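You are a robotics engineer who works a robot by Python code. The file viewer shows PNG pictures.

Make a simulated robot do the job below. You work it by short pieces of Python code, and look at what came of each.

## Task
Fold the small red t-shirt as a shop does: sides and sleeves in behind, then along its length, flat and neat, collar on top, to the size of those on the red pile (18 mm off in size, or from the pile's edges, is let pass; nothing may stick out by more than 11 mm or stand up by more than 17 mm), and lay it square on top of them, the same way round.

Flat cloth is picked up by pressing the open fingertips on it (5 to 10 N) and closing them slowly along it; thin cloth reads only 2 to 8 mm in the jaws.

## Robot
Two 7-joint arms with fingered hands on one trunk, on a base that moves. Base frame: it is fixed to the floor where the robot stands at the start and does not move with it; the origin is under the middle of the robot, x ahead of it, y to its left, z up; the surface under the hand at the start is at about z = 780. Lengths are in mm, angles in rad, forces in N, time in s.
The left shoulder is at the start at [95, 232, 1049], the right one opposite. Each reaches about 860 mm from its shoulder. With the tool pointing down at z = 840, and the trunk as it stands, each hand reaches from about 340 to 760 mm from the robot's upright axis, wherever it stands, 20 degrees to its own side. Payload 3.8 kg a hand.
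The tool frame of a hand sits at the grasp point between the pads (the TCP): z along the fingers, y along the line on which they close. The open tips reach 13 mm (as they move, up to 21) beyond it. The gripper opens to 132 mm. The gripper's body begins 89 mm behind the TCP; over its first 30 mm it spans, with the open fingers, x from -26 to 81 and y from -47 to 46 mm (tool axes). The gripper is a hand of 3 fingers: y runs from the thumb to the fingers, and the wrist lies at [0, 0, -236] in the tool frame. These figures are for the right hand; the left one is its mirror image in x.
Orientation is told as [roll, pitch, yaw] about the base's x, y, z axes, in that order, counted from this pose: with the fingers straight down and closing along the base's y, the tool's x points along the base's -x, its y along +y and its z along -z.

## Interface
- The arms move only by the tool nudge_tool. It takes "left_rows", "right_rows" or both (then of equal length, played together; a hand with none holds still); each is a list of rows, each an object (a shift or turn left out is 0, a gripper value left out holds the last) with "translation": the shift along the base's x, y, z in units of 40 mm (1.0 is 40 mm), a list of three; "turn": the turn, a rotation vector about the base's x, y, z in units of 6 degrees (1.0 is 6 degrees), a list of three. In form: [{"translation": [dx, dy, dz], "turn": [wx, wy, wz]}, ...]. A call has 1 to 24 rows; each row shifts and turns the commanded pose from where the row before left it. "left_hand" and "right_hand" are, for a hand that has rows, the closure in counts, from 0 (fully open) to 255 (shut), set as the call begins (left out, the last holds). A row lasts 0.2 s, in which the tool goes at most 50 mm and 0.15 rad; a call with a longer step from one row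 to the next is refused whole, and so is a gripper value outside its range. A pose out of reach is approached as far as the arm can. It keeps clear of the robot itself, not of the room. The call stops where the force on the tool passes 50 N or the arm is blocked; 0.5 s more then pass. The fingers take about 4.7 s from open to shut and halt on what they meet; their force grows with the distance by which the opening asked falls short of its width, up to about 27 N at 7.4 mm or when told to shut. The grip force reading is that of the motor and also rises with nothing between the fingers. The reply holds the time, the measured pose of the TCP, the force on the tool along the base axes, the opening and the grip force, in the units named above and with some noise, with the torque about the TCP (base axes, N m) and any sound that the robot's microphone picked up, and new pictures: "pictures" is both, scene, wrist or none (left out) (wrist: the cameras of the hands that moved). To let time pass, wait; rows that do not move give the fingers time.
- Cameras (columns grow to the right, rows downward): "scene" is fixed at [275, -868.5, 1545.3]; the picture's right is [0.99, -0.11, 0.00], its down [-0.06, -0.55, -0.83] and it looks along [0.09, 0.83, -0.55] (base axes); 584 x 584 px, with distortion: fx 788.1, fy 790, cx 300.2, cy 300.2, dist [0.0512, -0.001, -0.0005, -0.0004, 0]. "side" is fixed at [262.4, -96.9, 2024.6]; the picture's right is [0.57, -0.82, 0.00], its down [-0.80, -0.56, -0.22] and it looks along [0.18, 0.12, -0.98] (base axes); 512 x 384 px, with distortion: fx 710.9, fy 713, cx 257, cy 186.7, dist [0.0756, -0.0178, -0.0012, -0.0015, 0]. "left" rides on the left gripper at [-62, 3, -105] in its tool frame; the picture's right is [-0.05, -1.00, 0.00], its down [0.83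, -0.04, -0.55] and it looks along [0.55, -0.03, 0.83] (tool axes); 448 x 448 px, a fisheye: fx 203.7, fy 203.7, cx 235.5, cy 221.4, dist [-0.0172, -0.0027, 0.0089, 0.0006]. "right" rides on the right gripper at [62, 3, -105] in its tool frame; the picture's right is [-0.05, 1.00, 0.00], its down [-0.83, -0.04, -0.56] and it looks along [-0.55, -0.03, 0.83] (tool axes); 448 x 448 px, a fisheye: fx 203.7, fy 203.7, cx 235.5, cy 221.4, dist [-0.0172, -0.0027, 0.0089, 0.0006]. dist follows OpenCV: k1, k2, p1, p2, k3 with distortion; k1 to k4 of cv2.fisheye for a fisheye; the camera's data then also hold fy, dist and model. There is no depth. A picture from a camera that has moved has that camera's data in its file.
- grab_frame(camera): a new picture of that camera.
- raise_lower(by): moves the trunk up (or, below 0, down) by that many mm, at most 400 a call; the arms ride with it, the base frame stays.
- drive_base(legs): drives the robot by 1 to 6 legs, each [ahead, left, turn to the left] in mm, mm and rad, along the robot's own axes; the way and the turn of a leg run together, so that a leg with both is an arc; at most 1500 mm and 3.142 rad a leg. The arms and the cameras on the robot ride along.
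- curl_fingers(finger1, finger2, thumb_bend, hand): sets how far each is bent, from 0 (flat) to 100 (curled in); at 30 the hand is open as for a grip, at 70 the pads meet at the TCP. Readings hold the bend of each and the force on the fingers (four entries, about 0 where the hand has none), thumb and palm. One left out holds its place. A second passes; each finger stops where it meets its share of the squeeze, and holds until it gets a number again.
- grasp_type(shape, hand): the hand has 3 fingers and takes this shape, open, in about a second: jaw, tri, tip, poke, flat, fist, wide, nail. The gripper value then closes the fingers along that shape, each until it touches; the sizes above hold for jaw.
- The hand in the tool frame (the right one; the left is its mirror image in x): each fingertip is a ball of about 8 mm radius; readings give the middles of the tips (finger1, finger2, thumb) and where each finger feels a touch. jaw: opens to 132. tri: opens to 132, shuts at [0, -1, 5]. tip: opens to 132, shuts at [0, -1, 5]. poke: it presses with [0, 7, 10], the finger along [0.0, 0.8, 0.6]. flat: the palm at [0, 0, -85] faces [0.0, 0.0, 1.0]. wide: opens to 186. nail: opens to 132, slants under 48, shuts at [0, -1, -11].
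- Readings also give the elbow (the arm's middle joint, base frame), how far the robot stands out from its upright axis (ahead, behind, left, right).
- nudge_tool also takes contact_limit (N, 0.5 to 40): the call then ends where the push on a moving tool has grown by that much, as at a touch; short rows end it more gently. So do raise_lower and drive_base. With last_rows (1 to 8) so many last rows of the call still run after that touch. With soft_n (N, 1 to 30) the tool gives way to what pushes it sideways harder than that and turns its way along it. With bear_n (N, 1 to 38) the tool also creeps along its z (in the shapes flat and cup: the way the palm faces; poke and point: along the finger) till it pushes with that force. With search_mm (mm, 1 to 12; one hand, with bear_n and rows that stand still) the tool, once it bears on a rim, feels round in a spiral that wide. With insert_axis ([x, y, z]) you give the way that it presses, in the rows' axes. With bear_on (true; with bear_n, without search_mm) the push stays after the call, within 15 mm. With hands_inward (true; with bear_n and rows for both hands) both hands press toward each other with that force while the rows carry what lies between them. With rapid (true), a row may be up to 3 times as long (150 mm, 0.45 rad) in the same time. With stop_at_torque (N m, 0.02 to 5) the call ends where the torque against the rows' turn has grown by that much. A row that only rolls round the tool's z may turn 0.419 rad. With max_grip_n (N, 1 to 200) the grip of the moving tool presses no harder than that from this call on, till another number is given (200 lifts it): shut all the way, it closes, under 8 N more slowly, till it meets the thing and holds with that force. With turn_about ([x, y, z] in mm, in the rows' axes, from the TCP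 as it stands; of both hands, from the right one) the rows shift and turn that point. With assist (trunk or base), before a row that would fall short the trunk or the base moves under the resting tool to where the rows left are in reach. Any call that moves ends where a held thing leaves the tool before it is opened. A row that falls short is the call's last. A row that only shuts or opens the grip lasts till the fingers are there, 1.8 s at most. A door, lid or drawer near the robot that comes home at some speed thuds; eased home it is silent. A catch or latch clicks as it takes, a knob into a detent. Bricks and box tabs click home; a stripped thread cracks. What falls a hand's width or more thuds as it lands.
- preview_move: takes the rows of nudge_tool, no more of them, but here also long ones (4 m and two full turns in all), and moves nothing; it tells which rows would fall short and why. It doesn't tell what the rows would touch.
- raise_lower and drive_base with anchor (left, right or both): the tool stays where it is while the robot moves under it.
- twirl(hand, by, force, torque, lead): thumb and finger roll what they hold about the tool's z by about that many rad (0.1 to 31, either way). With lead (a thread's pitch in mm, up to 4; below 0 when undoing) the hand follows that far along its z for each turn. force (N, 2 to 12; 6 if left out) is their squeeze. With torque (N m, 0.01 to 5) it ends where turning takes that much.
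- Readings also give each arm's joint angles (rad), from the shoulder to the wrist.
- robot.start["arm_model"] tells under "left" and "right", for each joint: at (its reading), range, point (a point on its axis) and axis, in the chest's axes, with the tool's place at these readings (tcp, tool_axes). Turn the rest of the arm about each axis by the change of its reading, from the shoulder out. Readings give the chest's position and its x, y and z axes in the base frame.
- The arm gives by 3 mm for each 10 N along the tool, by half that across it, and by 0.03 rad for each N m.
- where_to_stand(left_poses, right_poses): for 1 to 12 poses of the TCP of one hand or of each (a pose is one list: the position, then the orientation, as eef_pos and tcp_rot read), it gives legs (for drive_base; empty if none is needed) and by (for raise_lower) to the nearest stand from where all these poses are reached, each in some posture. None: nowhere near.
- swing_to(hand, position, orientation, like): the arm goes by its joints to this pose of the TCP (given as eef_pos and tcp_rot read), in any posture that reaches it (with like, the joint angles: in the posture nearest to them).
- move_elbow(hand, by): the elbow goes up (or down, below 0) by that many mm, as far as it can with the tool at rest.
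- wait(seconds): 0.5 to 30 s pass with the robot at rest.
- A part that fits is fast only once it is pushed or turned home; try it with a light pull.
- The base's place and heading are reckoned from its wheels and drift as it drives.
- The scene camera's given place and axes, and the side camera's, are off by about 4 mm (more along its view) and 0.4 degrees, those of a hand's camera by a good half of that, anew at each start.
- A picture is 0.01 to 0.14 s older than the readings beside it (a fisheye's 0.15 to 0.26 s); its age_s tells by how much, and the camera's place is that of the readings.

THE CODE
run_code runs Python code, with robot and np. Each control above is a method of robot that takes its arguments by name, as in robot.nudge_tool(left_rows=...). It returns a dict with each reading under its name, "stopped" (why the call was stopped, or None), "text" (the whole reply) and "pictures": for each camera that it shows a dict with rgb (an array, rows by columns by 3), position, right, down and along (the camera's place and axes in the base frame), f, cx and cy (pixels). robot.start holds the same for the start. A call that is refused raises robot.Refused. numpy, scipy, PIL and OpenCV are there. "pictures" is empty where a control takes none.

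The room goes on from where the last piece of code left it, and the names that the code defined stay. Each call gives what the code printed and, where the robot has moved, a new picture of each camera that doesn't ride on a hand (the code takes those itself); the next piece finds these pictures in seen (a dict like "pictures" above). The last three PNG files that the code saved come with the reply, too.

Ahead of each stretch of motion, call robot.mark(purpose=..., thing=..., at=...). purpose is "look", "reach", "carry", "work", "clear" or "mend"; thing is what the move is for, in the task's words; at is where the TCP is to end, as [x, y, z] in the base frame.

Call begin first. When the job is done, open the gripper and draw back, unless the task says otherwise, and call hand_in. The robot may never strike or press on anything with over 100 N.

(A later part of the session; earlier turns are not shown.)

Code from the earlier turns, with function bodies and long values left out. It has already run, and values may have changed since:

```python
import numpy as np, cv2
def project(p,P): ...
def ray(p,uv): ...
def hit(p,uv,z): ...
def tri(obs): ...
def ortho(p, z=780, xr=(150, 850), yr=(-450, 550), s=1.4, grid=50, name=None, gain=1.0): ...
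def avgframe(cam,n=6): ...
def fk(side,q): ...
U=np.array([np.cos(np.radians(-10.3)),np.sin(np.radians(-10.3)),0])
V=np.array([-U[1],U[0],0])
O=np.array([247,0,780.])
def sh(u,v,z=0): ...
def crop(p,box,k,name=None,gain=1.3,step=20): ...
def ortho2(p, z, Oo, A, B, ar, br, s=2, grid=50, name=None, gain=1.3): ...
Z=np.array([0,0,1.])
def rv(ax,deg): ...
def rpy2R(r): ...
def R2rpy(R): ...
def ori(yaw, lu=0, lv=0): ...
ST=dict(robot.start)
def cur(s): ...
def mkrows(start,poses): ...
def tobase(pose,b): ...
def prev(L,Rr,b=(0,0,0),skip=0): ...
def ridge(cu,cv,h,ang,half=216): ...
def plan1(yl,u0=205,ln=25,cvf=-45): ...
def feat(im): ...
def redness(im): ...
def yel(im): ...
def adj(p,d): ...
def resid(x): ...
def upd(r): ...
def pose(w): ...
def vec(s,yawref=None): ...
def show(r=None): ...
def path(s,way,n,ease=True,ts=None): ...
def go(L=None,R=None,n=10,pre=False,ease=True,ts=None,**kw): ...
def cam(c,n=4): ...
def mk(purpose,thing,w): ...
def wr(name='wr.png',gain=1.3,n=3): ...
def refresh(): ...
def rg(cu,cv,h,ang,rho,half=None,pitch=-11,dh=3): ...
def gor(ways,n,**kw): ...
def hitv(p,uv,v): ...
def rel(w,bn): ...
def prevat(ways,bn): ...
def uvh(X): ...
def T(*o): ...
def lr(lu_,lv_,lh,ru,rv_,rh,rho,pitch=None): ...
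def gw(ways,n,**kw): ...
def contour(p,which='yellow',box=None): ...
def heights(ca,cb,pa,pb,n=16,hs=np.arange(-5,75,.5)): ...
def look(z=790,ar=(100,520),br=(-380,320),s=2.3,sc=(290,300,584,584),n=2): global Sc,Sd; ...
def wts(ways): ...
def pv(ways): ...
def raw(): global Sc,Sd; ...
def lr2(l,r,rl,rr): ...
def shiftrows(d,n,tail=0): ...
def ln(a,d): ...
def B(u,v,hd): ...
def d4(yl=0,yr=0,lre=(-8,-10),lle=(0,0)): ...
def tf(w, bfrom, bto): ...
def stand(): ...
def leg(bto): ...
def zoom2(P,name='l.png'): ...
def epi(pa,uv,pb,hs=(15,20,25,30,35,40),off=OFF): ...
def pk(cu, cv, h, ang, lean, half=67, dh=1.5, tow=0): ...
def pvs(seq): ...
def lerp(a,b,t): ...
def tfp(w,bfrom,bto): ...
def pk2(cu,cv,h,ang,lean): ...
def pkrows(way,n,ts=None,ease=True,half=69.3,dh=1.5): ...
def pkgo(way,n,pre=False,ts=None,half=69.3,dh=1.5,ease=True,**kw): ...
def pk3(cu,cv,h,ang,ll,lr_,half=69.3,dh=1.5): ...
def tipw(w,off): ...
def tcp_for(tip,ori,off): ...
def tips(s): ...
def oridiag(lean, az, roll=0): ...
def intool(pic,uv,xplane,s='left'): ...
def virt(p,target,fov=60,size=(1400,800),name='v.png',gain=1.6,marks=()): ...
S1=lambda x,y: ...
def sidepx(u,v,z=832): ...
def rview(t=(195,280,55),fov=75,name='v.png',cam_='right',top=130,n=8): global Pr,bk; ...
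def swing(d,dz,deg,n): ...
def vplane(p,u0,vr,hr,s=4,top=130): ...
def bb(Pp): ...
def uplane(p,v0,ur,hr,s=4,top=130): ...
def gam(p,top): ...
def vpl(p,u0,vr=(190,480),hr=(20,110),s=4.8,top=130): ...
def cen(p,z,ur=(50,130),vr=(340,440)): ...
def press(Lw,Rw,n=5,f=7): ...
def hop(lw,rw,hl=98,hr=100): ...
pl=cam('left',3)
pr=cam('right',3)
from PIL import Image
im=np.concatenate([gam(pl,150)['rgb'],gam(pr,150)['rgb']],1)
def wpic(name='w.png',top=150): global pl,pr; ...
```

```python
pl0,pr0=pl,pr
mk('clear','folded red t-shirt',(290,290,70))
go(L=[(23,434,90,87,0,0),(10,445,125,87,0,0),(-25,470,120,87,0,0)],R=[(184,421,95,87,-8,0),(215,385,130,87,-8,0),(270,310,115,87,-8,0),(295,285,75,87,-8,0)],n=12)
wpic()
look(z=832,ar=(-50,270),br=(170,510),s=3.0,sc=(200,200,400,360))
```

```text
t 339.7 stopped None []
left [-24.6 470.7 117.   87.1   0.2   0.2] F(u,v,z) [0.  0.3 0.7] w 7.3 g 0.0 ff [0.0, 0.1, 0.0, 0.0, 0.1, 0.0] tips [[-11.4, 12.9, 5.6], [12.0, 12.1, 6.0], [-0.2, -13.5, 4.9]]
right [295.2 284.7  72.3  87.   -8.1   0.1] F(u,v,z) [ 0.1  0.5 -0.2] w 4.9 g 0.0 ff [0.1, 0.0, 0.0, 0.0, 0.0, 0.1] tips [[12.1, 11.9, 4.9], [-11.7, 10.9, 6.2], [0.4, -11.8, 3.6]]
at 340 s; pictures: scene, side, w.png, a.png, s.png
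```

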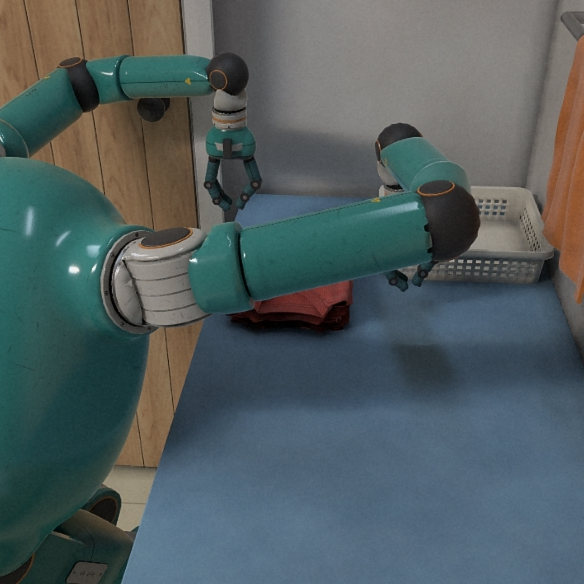

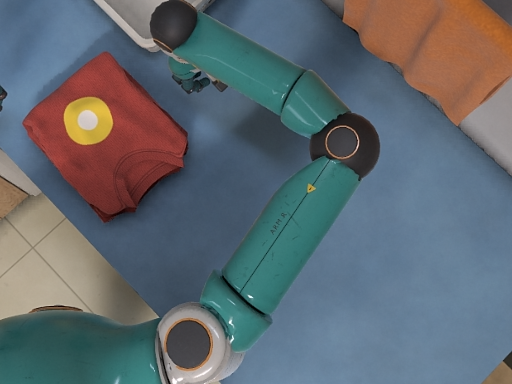

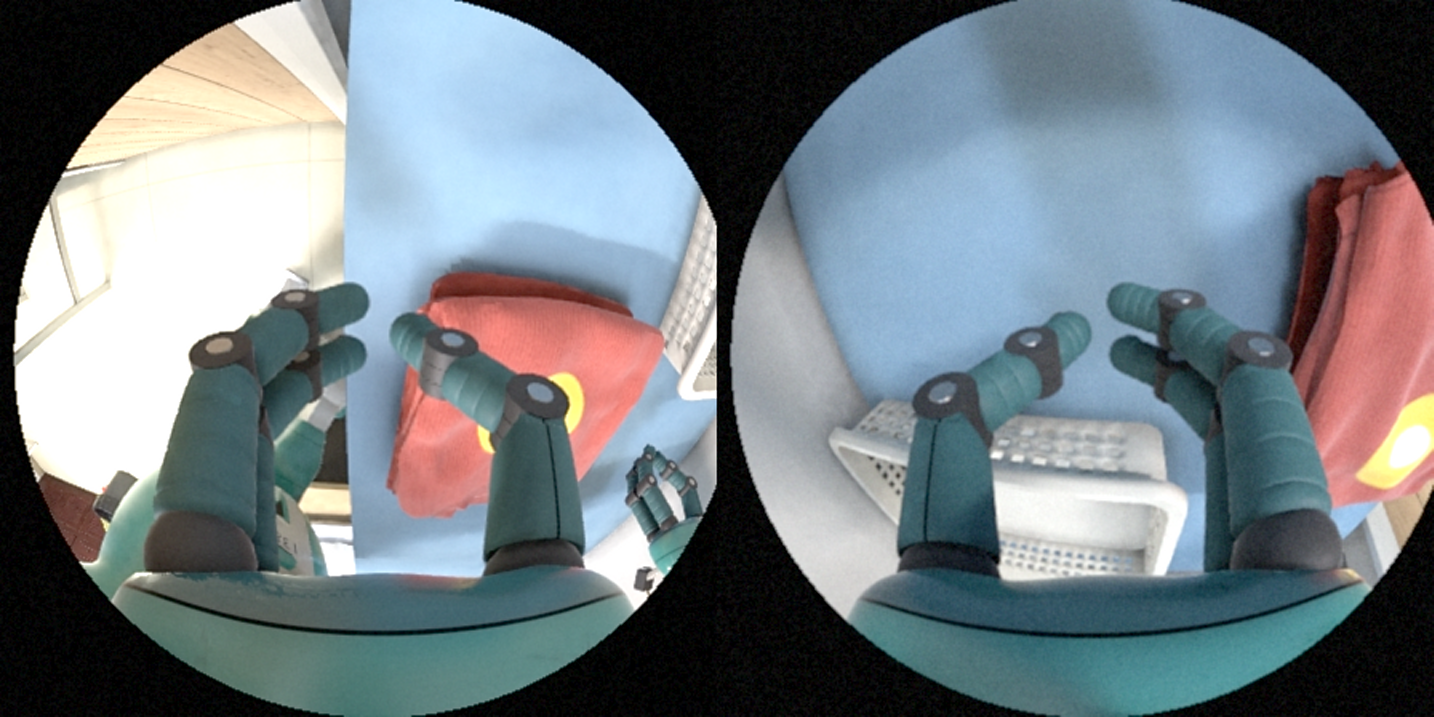

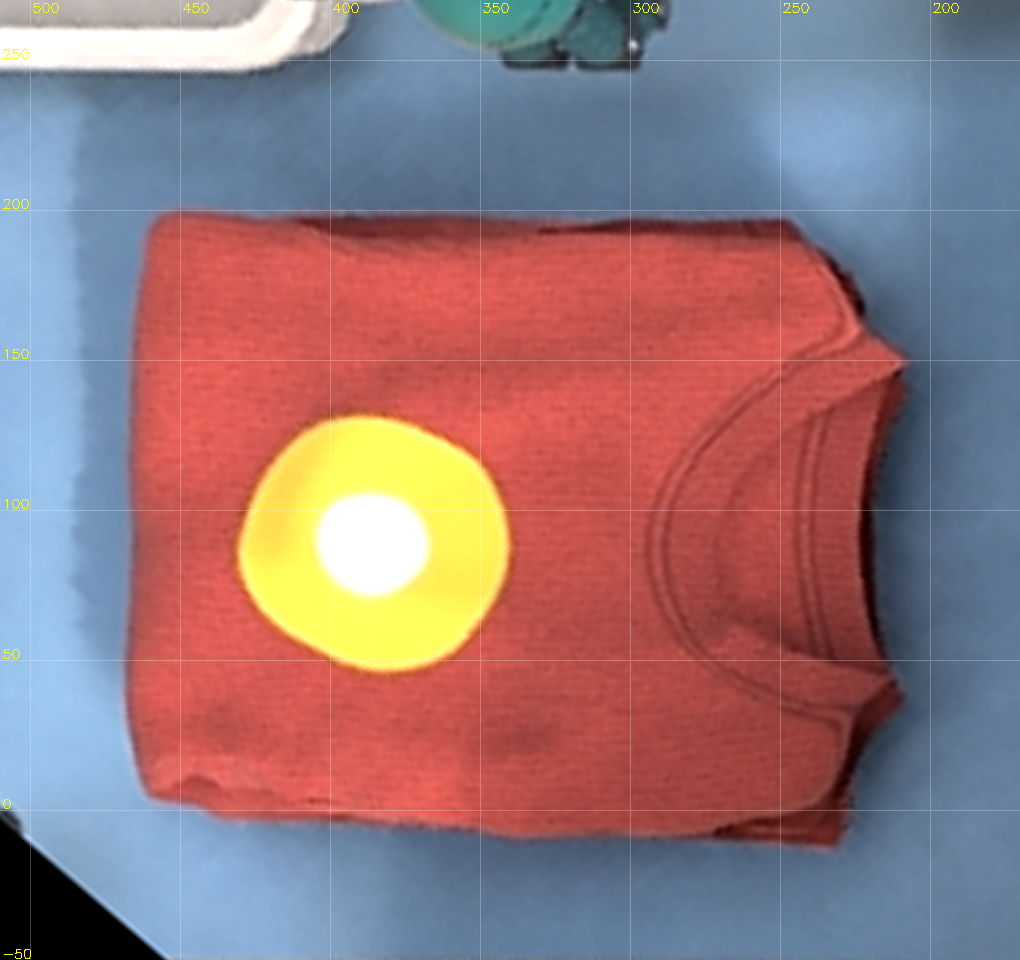

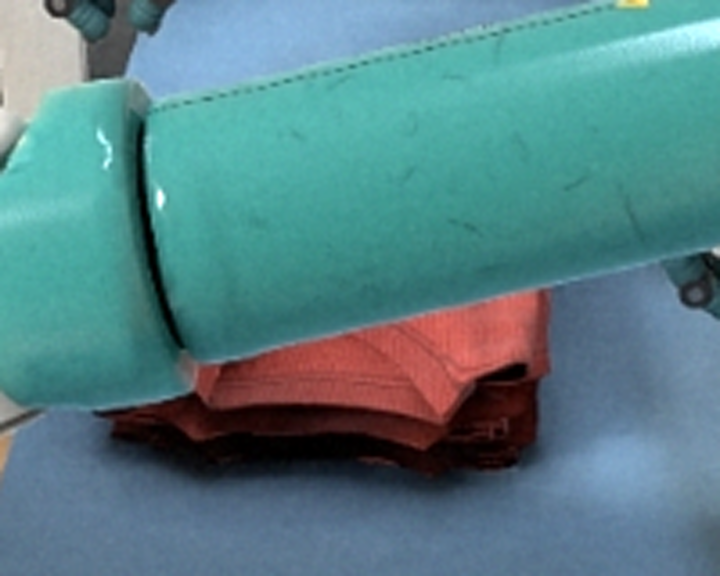

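```python
pl=cam('left',8);pr=cam('right',8)
print(uvh(pl['position']),uvh(pr['position']))
virt(gam(pr,130),sh(150,330,45),70,(1100,800),'v1.png',1.0) if False else None
```

```text
[-23.4 532.8 220.9] [274.5 223.5 174.5]
(p, target, fov=60, size=(1400, 800), name='v.png', gain=1.6, marks=())
at 340 s; pictures: none, as the robot has not moved
```

```python
bR=virt(gam(pr,130),(140,320,45),80,(1200,850),'v1.png',1.0)
bL=virt(gam(pl,160),(90,390,45),75,(1200,850),'v2.png',1.0)
Sd=cam('side',10);ortho2(gam(Sd,150),838,O,U,V,(-30,220),(190,490),s=4,name='a.png',gain=1.0)
```

```text
at 340 s; pictures: v1.png, v2.png, a.png
```

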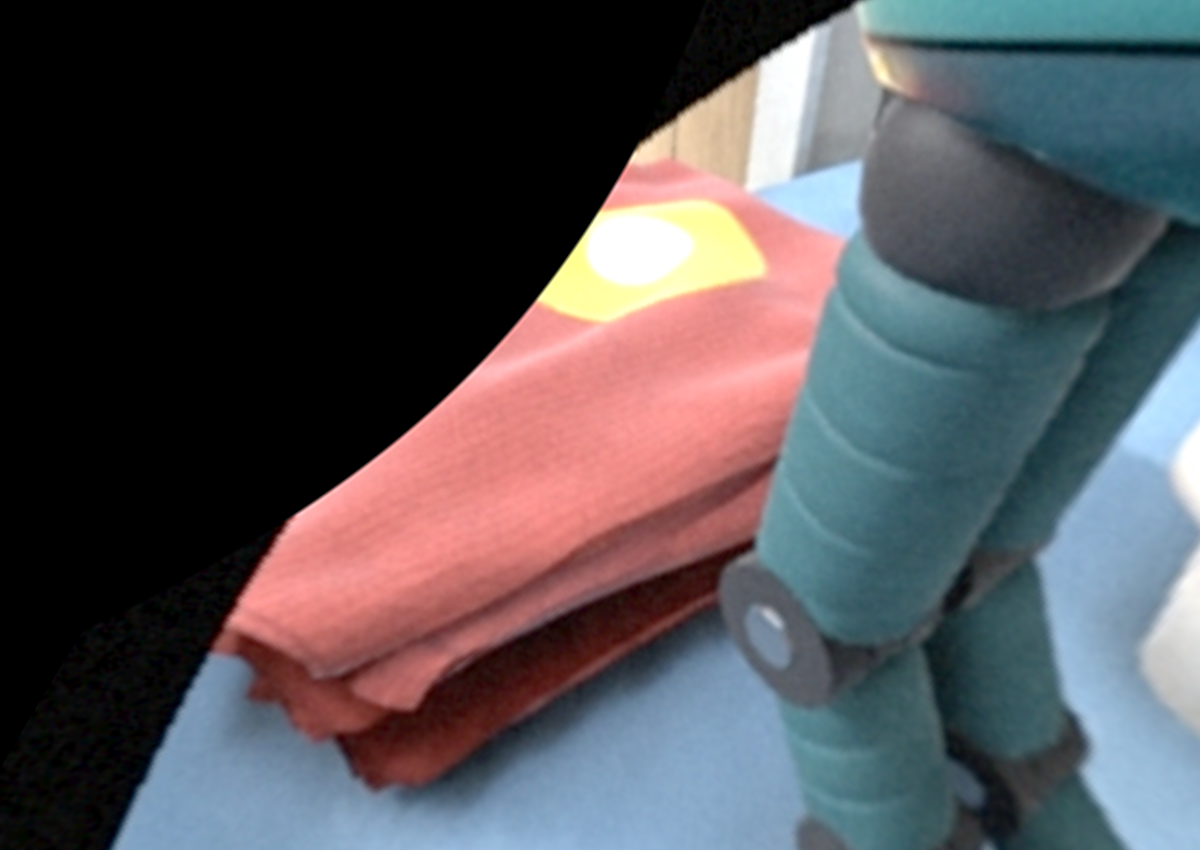

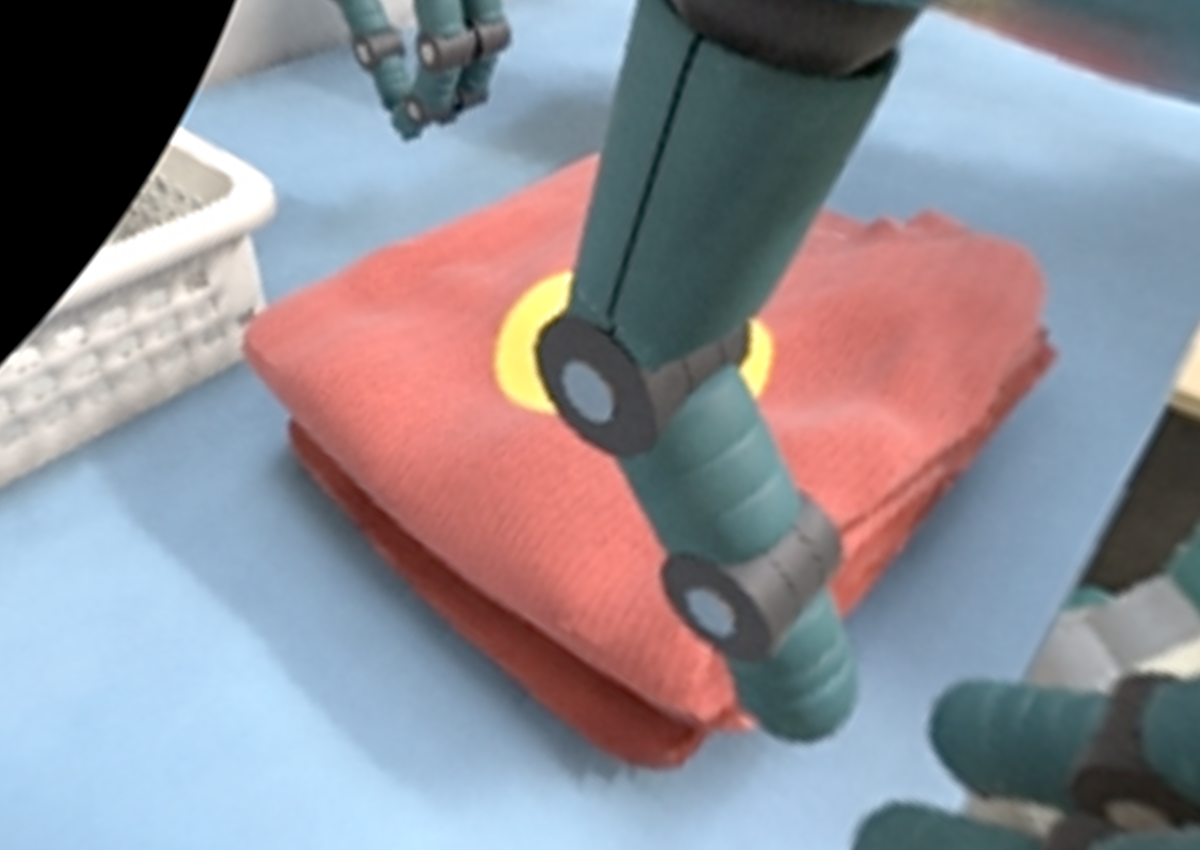

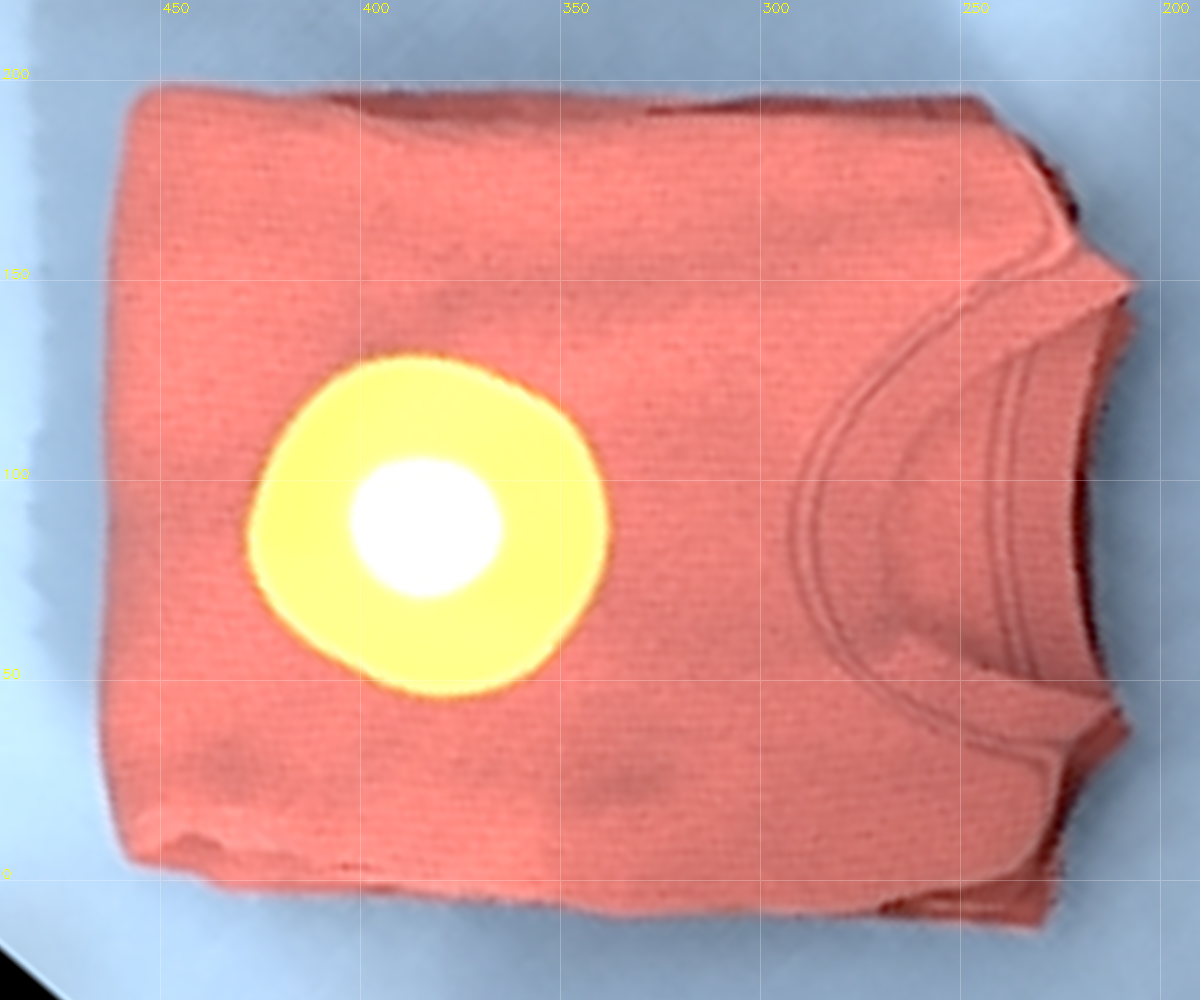

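```python
def row(p,b,px,hs=(40,50,60,70,80)):
    q=b(px)
    return [np.round(uvh(hit(p,tuple(np.ravel(q)),780+h))).astype(int).tolist() for h in hs]
print('left view')
for nm,px in(('far corner tip',(246,345)),('far corner top',(262,315)),('far edge hump',(385,249)),('far edge',(480,208)),('far shoulder',(598,154)),('pile far corner',(290,432)),('near corner',(708,722)),('pile near corner',(668,767)),('logo far',(497,350)),('logo fold side',(530,408)),('near shoulder',(1030,250)),('pile near collar corner',(1056,352)),('tip',(930,212))):
    print(nm,row(pl,bL,px,(10,20,40,50,60,70,80)))
print('right view')
for nm,px in(('shoulder corner',(318,675)),('neck',(235,622)),('flap corner',(415,708)),('pile corner',(378,787)),('logo far',(640,312)),('logo corner',(765,270)),('logo top',(705,200)),('fold sil',(750,190)),('fold sil2',(840,240)),('near corner',(672,160)),('far edge',(780,458)),('far edge2',(590,545))):
    print(nm,row(pr,bR,px,(10,20,40,50,60,70,80)))
```

```text
left view
far corner tip [[264, 418, 10], [251, 424, 20], [223, 434, 40], [210, 440, 50], [196, 445, 60], [182, 451, 70], [169, 456, 80]]
far corner top [[278, 401, 10], [264, 407, 20], [235, 420, 40], [221, 426, 50], [206, 432, 60], [192, 438, 70], [178, 445, 80]]
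far edge hump [[278, 329, 10], [264, 338, 20], [235, 358, 40], [221, 368, 50], [206, 377, 60], [192, 387, 70], [178, 396, 80]]
far edge [[270, 269, 10], [256, 281, 20], [228, 306, 40], [214, 319, 50], [200, 331, 60], [186, 344, 70], [172, 356, 80]]
far shoulder [[261, 177, 10], [247, 194, 20], [220, 228, 40], [207, 244, 50], [193, 261, 60], [180, 278, 70], [166, 295, 80]]
pile far corner [[204, 439, 10], [193, 443, 20], [171, 452, 40], [160, 457, 50], [150, 461, 60], [139, 466, 70], [128, 470, 80]]
near corner [[15, 436, 10], [13, 441, 20], [9, 450, 40], [8, 455, 50], [6, 459, 60], [4, 464, 70], [2, 468, 80]]
pile near corner [[16, 453, 10], [14, 457, 20], [11, 465, 40], [9, 468, 50], [7, 472, 60], [5, 476, 70], [3, 480, 80]]
logo far [[176, 353, 10], [167, 361, 20], [148, 378, 40], [138, 387, 50], [129, 395, 60], [120, 404, 70], [110, 412, 80]]
logo fold side [[140, 371, 10], [133, 379, 20], [117, 394, 40], [109, 402, 50], [102, 410, 60], [94, 417, 70], [86, 425, 80]]
near shoulder [[22, 126, 10], [19, 146, 20], [15, 184, 40], [13, 204, 50], [11, 223, 60], [9, 242, 70], [7, 261, 80]]
pile near collar corner [[-13, 204, 10], [-13, 220, 20], [-14, 251, 40], [-15, 266, 50], [-15, 282, 60], [-16, 298, 70], [-16, 313, 80]]
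tip [[76, 120, 10], [71, 140, 20], [62, 179, 40], [57, 199, 50], [52, 218, 60], [48, 238, 70], [43, 257, 80]]
right view
shoulder corner [[146, 226, 10], [154, 226, 20], [170, 226, 40], [177, 225, 50], [185, 225, 60], [193, 225, 70], [201, 225, 80]]
neck [[117, 213, 10], [126, 213, 20], [145, 215, 40], [155, 215, 50], [165, 216, 60], [174, 217, 70], [184, 217, 80]]
flap corner [[169, 242, 10], [176, 241, 20], [188, 239, 40], [195, 238, 50], [201, 237, 60], [208, 236, 70], [214, 234, 80]]
pile corner [[182, 228, 10], [188, 227, 20], [199, 227, 40], [205, 227, 50], [210, 226, 60], [216, 226, 70], [222, 226, 80]]
logo far [[45, 411, 10], [59, 400, 20], [87, 377, 40], [101, 366, 50], [115, 354, 60], [129, 343, 70], [142, 331, 80]]
logo corner [[48, 491, 10], [62, 475, 20], [89, 442, 40], [103, 426, 50], [117, 410, 60], [130, 394, 70], [144, 377, 80]]
logo top [[-43, 532, 10], [-24, 514, 20], [14, 476, 40], [34, 457, 50], [53, 438, 60], [72, 420, 70], [92, 401, 80]]
fold sil [[-40, 568, 10], [-20, 547, 20], [18, 505, 40], [37, 484, 50], [56, 463, 60], [75, 442, 70], [94, 421, 80]]
fold sil2 [[46, 552, 10], [60, 532, 20], [87, 492, 40], [101, 472, 50], [115, 452, 60], [129, 432, 70], [143, 412, 80]]
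near corner [[-114, 566, 10], [-91, 545, 20], [-44, 503, 40], [-20, 482, 50], [4, 462, 60], [27, 441, 70], [51, 420, 80]]
far edge [[156, 387, 10], [163, 377, 20], [178, 357, 40], [185, 347, 50], [192, 337, 60], [199, 327, 70], [206, 317, 80]]
far edge2 [[150, 309, 10], [158, 304, 20], [173, 293, 40], [181, 288, 50], [188, 283, 60], [196, 278, 70], [203, 272, 80]]
at 340 s; pictures: none, as the robot has not moved
```

```python
Sc=cam('scene',16)
print(uvh(Sc['position']))
```

```text
[ 181.  -845.4  767. ]
at 340 s; pictures: none, as the robot has not moved
```

```python
im=uplane(Sc,232,(-40,230),(-20,110),s=5.2,top=90)
Image.fromarray(im).save('u.png')
ims=[]
for h in (8,30,55):
    ortho2(gam(pr,110),780+h,O,U,V,(130,230),(200,440),s=5,name='t.png',gain=1.0)
    ims.append(np.array(Image.open('t.png'))[...,:3])
Image.fromarray(np.concatenate(ims,0)).save('t.png')
```

```text
at 340 s; pictures: u.png, t.png
```

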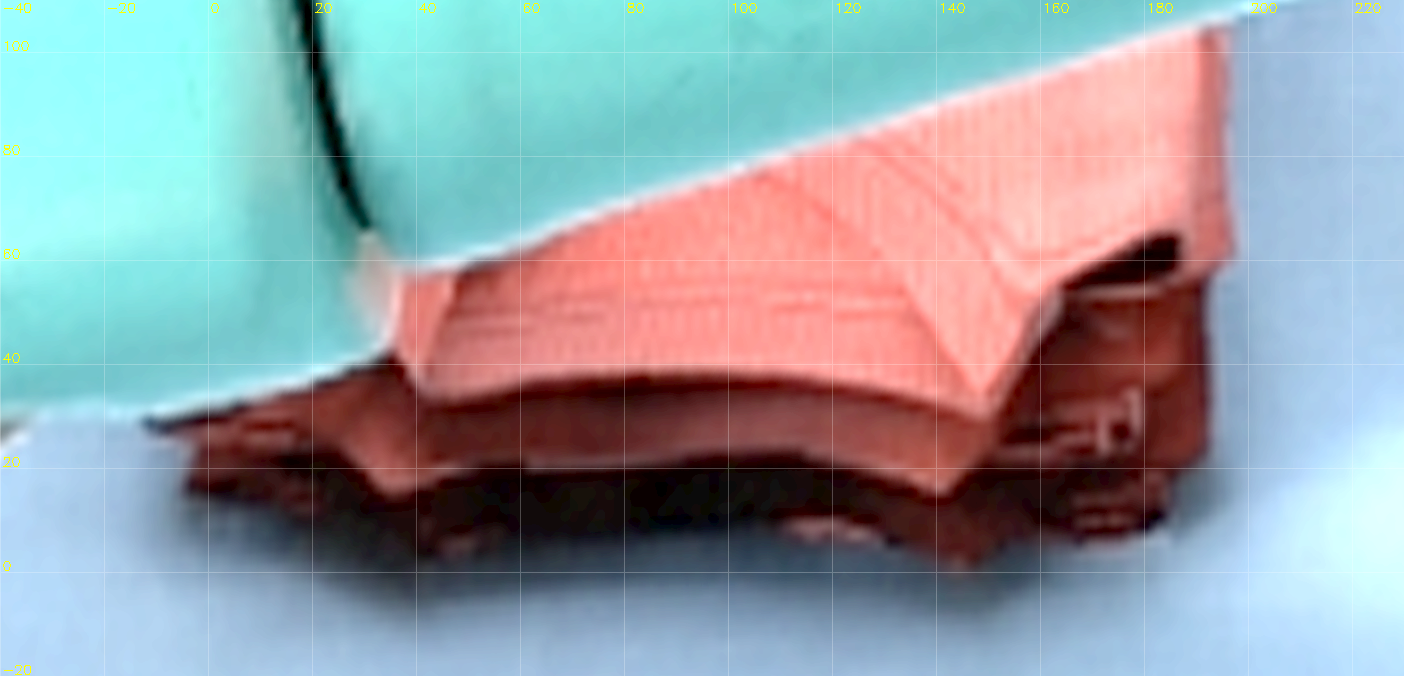

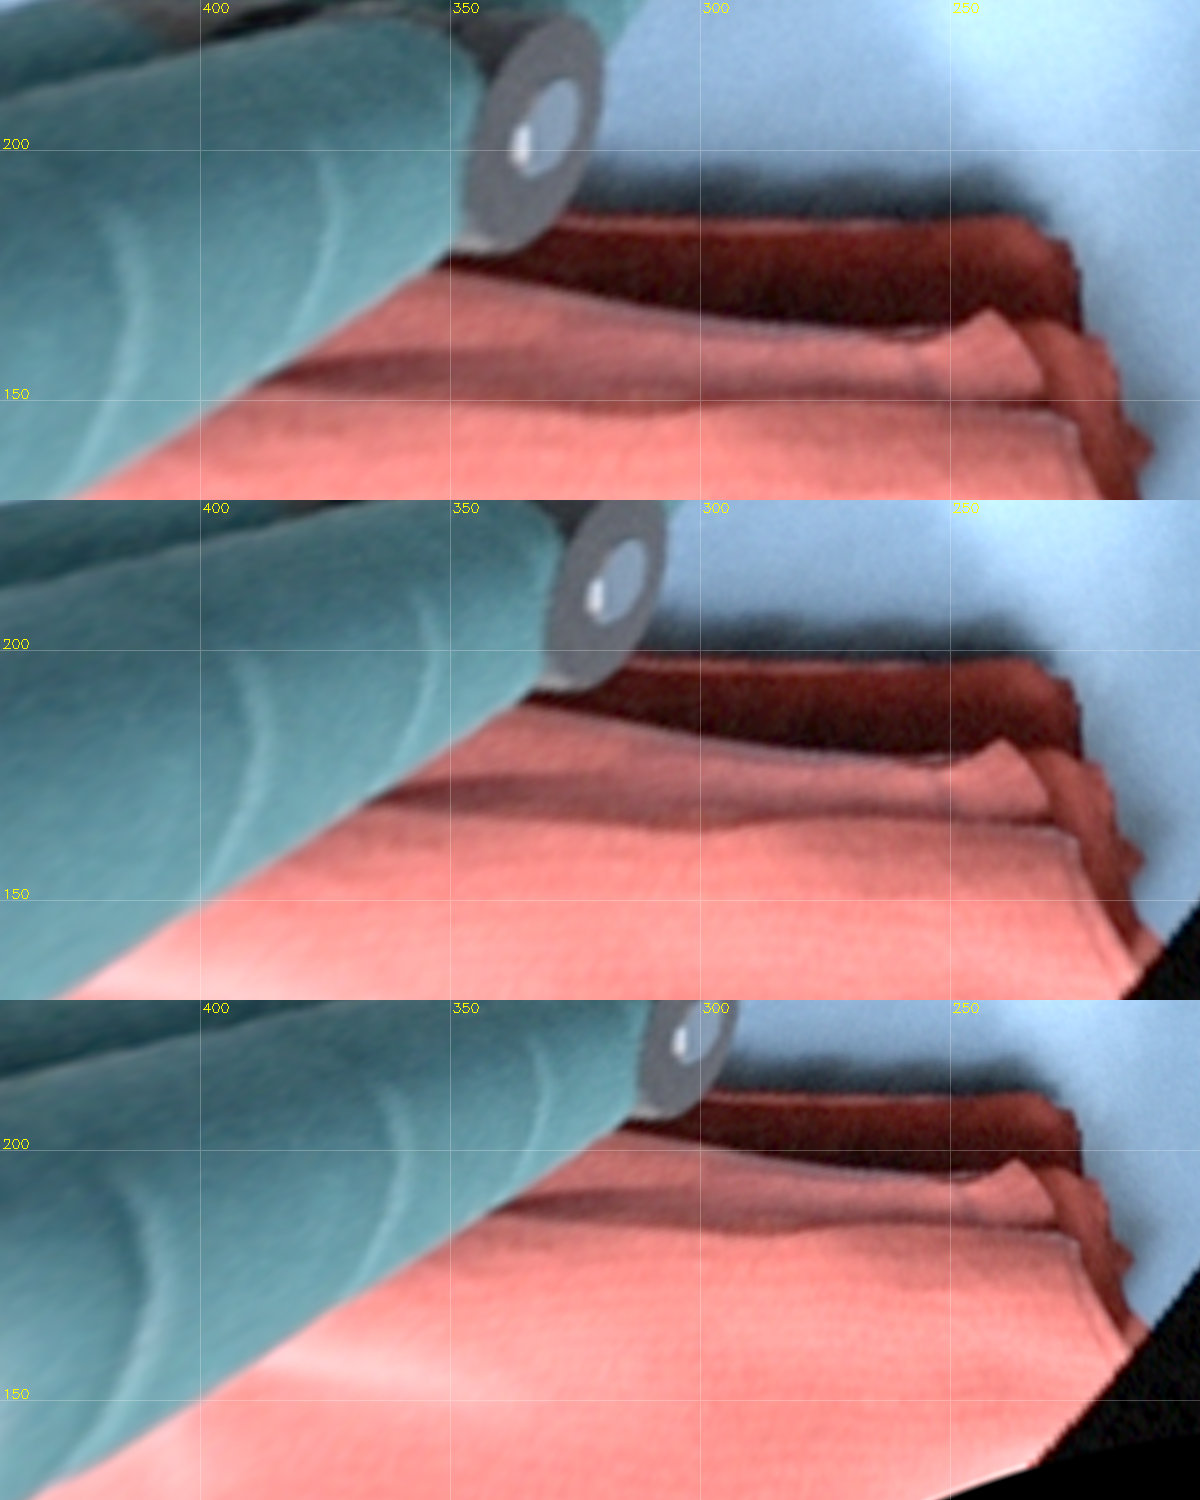

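```python
print([k for k in ST if 'elbow' in k]); 
for s in('left','right'): print(s,np.round(uvh(ST[s+'_elbow'])))
Lw=[(-35,465,170,87,0,0),(-60,450,230,87,0,0)]
Rw=[(297,275,140,87,-8,0),(295,225,200,80,-4,0),(290,160,220,70,0,0)]
go(L=Lw,R=Rw,n=16,pre=True)
```

```text
['left_elbow', 'right_elbow']
left [-308.  552.  303.]
right [287. -12. 330.]
left_rows max step 9.864572987265504 0.06205179617241161
right_rows max step 17.951228412727833 2.3452212158813954
every row is in reach
left fingertips at the last pose, as now bent (base frame): [[259.0, 468.0, 1004.0], [254.0, 444.0, 1004.0], [281.0, 450.0, 1006.0]]
right fingertips at the last pose, as now bent (base frame): [[546.0, 101.0, 995.0], [558.0, 122.0, 994.0], [572.0, 100.0, 996.0]]
at 340 s; pictures: scene, side
```

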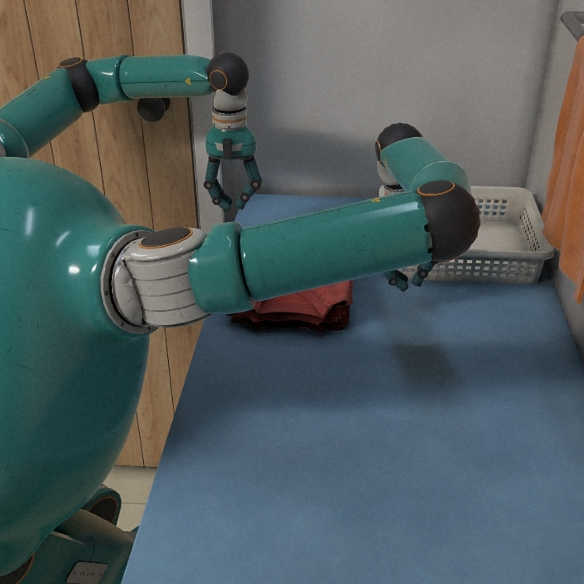

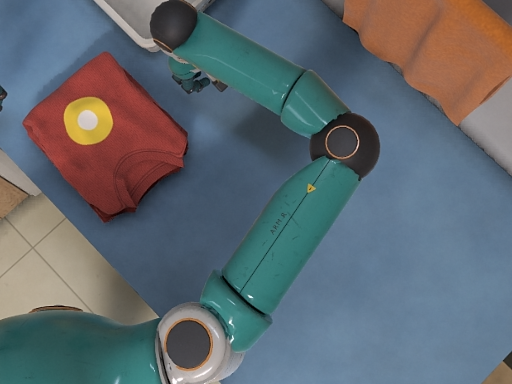

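```python
mk('clear','folded red t-shirt',(290,215,210))
Lw=[(-25,465,170,87,0,0),(-28,450,220,87,0,0)]
Rw=[(297,277,140,87,-8,0),(294,245,190,84,-4,0),(290,215,210,80,0,0)]
go(L=Lw,R=Rw,n=18,left_hand=0,right_hand=0,max_grip_n=200)
for s in('left','right'): print(s,np.round(uvh(ST[s+'_elbow'])))
wpic()
look(z=838,ar=(-50,270),br=(170,510),s=3.0,sc=(200,200,400,360),n=6)
```

```text
t 343.7 stopped None []
left [-28.4 449.8 220.   86.8  -0.   -0.1] F(u,v,z) [-0.1  0.2  0. ] w 131.6 g 0.0 ff [0.0, 0.1, 0.0, 0.1, 0.1, 0.0] tips [[-11.9, 73.8, 4.7], [12.4, 74.2, 5.3], [0.4, -74.6, 3.6]]
right [290.7 214.7 209.9  80.   -0.3  -0.1] F(u,v,z) [0.  0.3 0. ] w 130.9 g 0.1 ff [0.1, 0.1, 0.1, 0.1, 0.0, 0.0] tips [[11.6, 74.0, 4.7], [-12.8, 73.9, 4.7], [0.0, -74.7, 4.1]]
left [-305.  533.  378.]
right [277. -75. 370.]
at 344 s; pictures: scene, side, w.png, a.png, s.png
```

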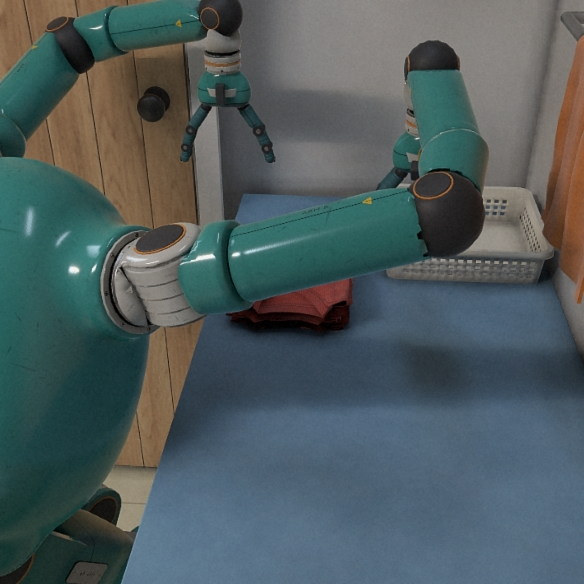

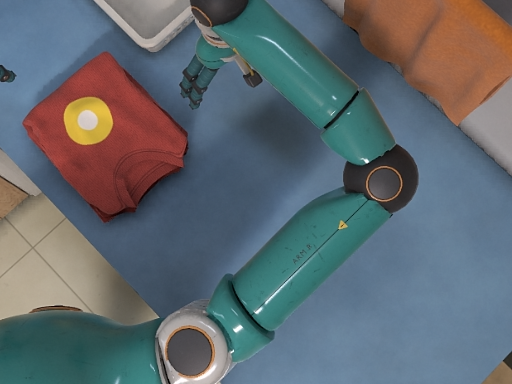

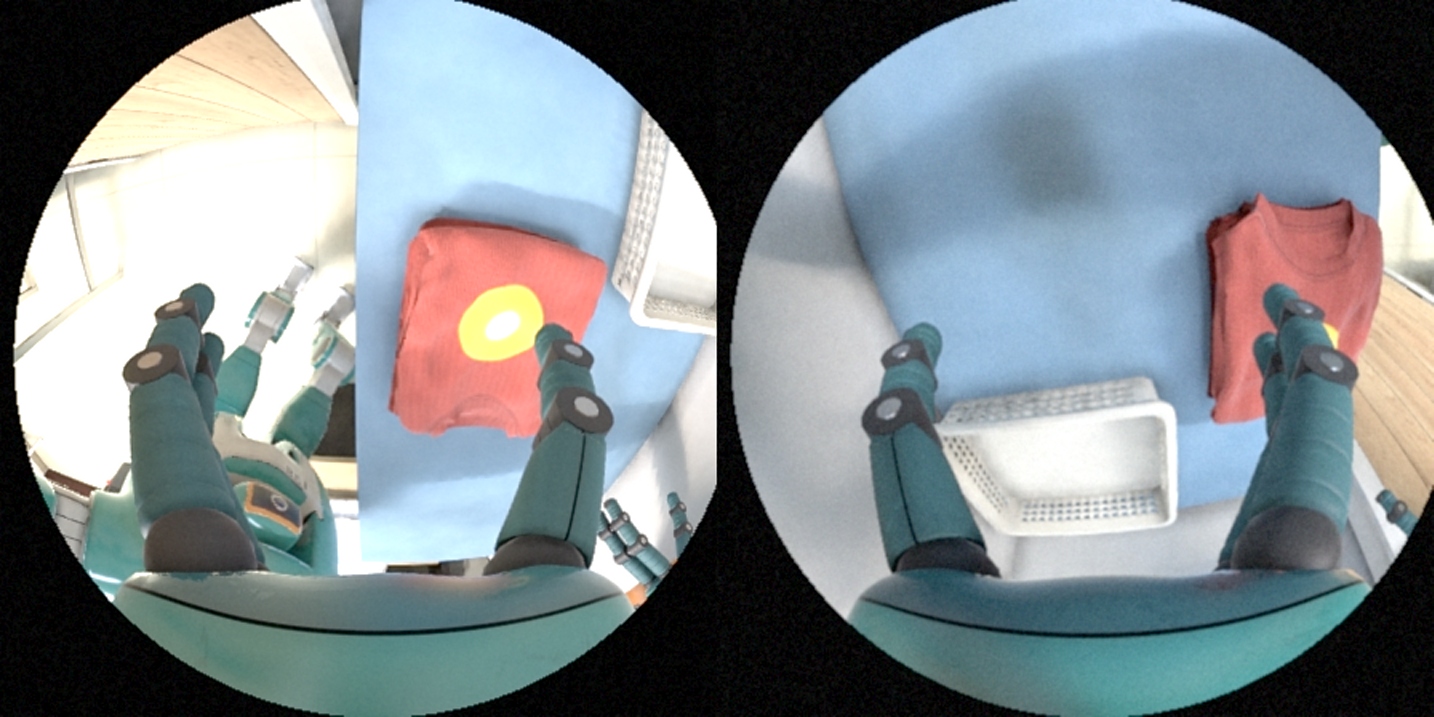

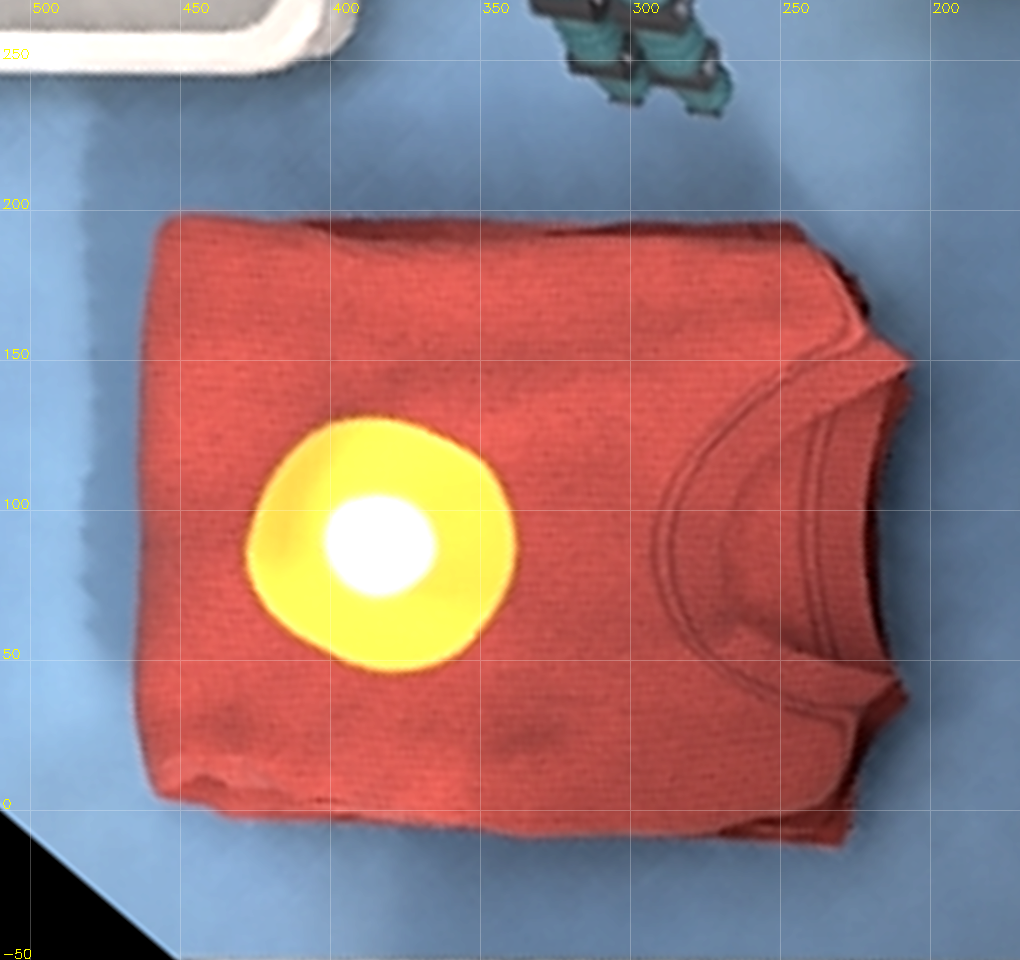

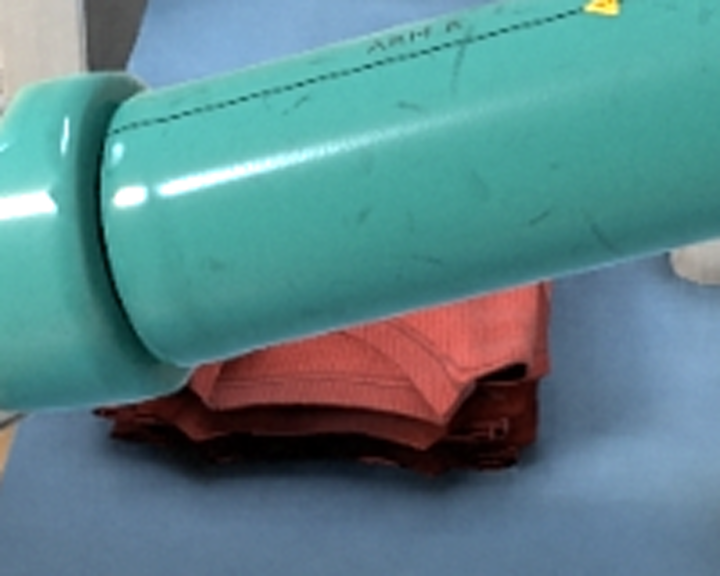

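```python
pl=cam('left',8);pr=cam('right',8)
virt(gam(pl,160),(90,350,45),70,(1100,850),'v2.png',1.0)
virt(gam(pr,130),(110,320,45),60,(1100,850),'v1.png',1.0)
Sd=cam('side',10)
s=2.0
uu=np.arange(-40,240,1/s);vv=np.arange(180,500,1/s)
Q=O+uu[:,None,None]*U+vv[None,:,None]*V+57*Z
uv=project(Sd,Q).astype(np.float32);im=cv2.remap(Sd['rgb'].astype(np.float32),uv[...,0],uv[...,1],cv2.INTER_LINEAR)
m=(im[...,0]>im[...,2]*1.15+3).astype(np.uint8)
cs,_=cv2.findContours(m,cv2.RETR_EXTERNAL,cv2.CHAIN_APPROX_NONE);c=max(cs,key=cv2.contourArea)
(rc,(a,b),ang)=cv2.minAreaRect(c);print('outline of shirt and pile together',a/s,b/s,ang,'centre u,v',rc[1]/s-40,rc[0]/s+180)
```

```text
outline of shirt and pile together 257.1882629394531 207.74964904785156 1.0674997568130493 centre u,v 93.72920227050781 336.05006408691406
at 344 s; pictures: v2.png, v1.png
```

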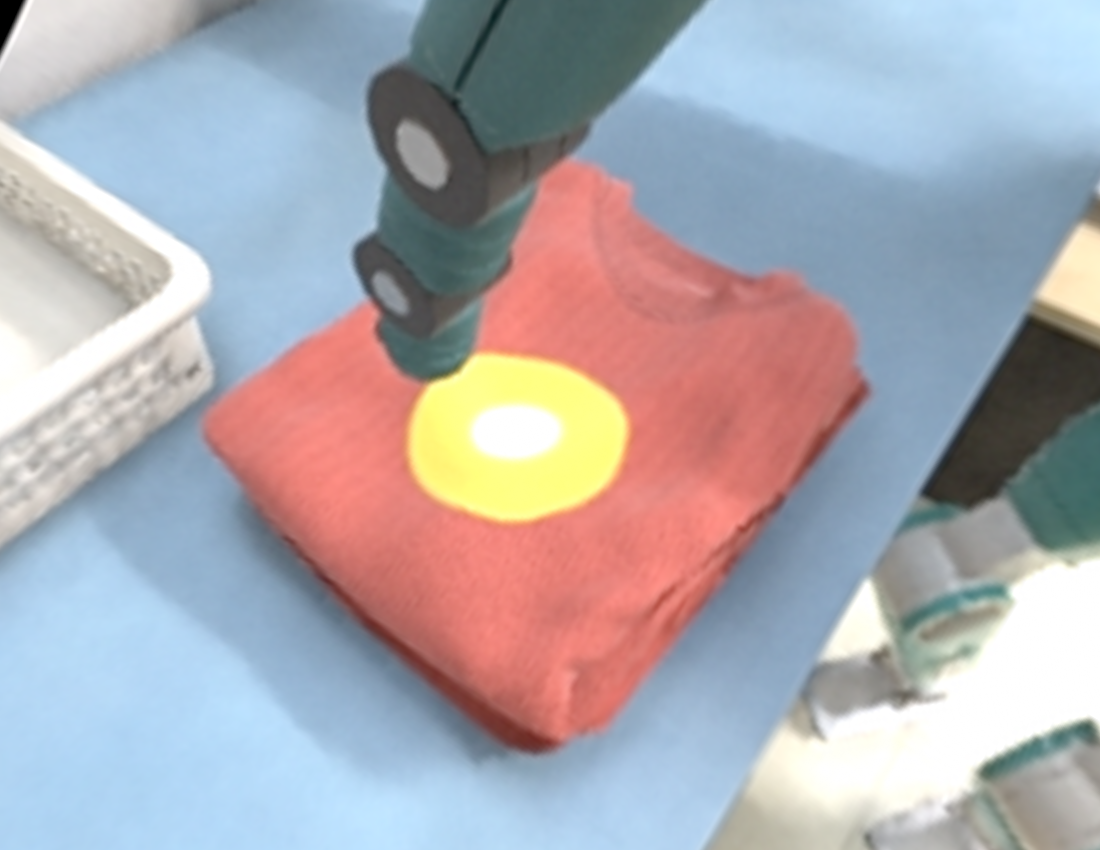

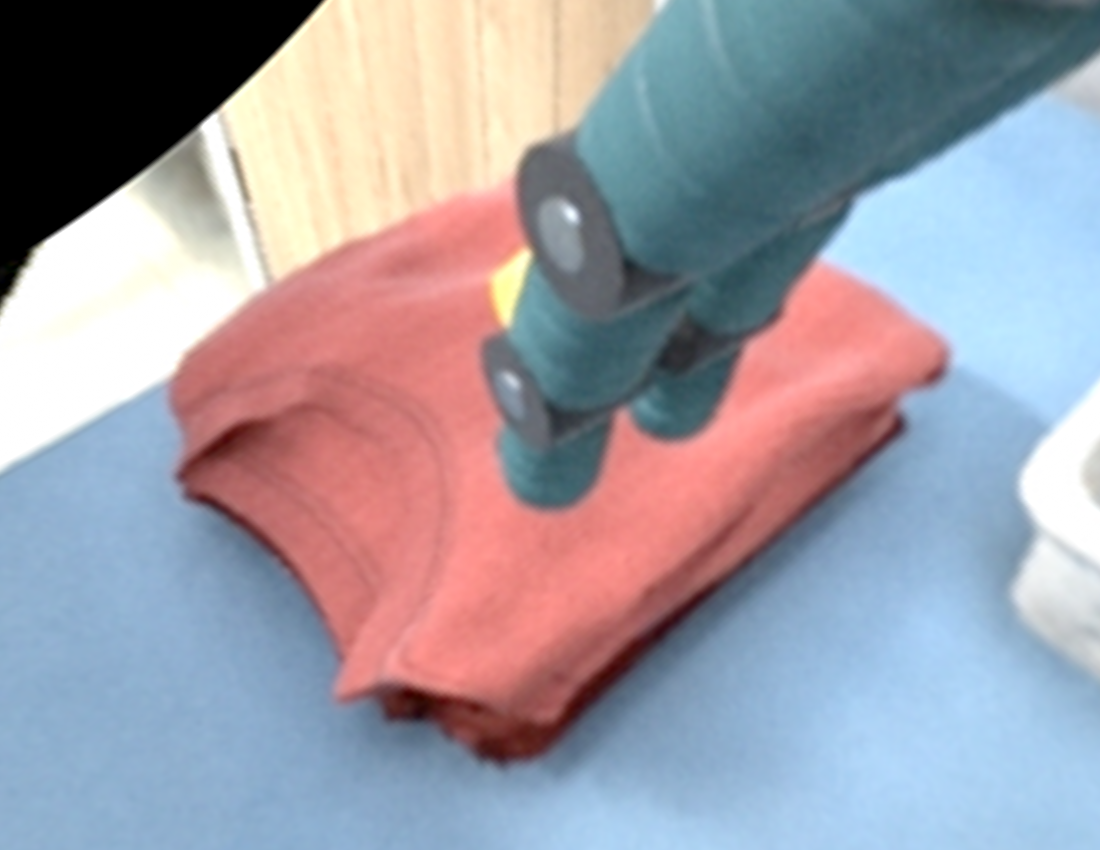

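Request:
hand_in()

```text
Handed in.
```

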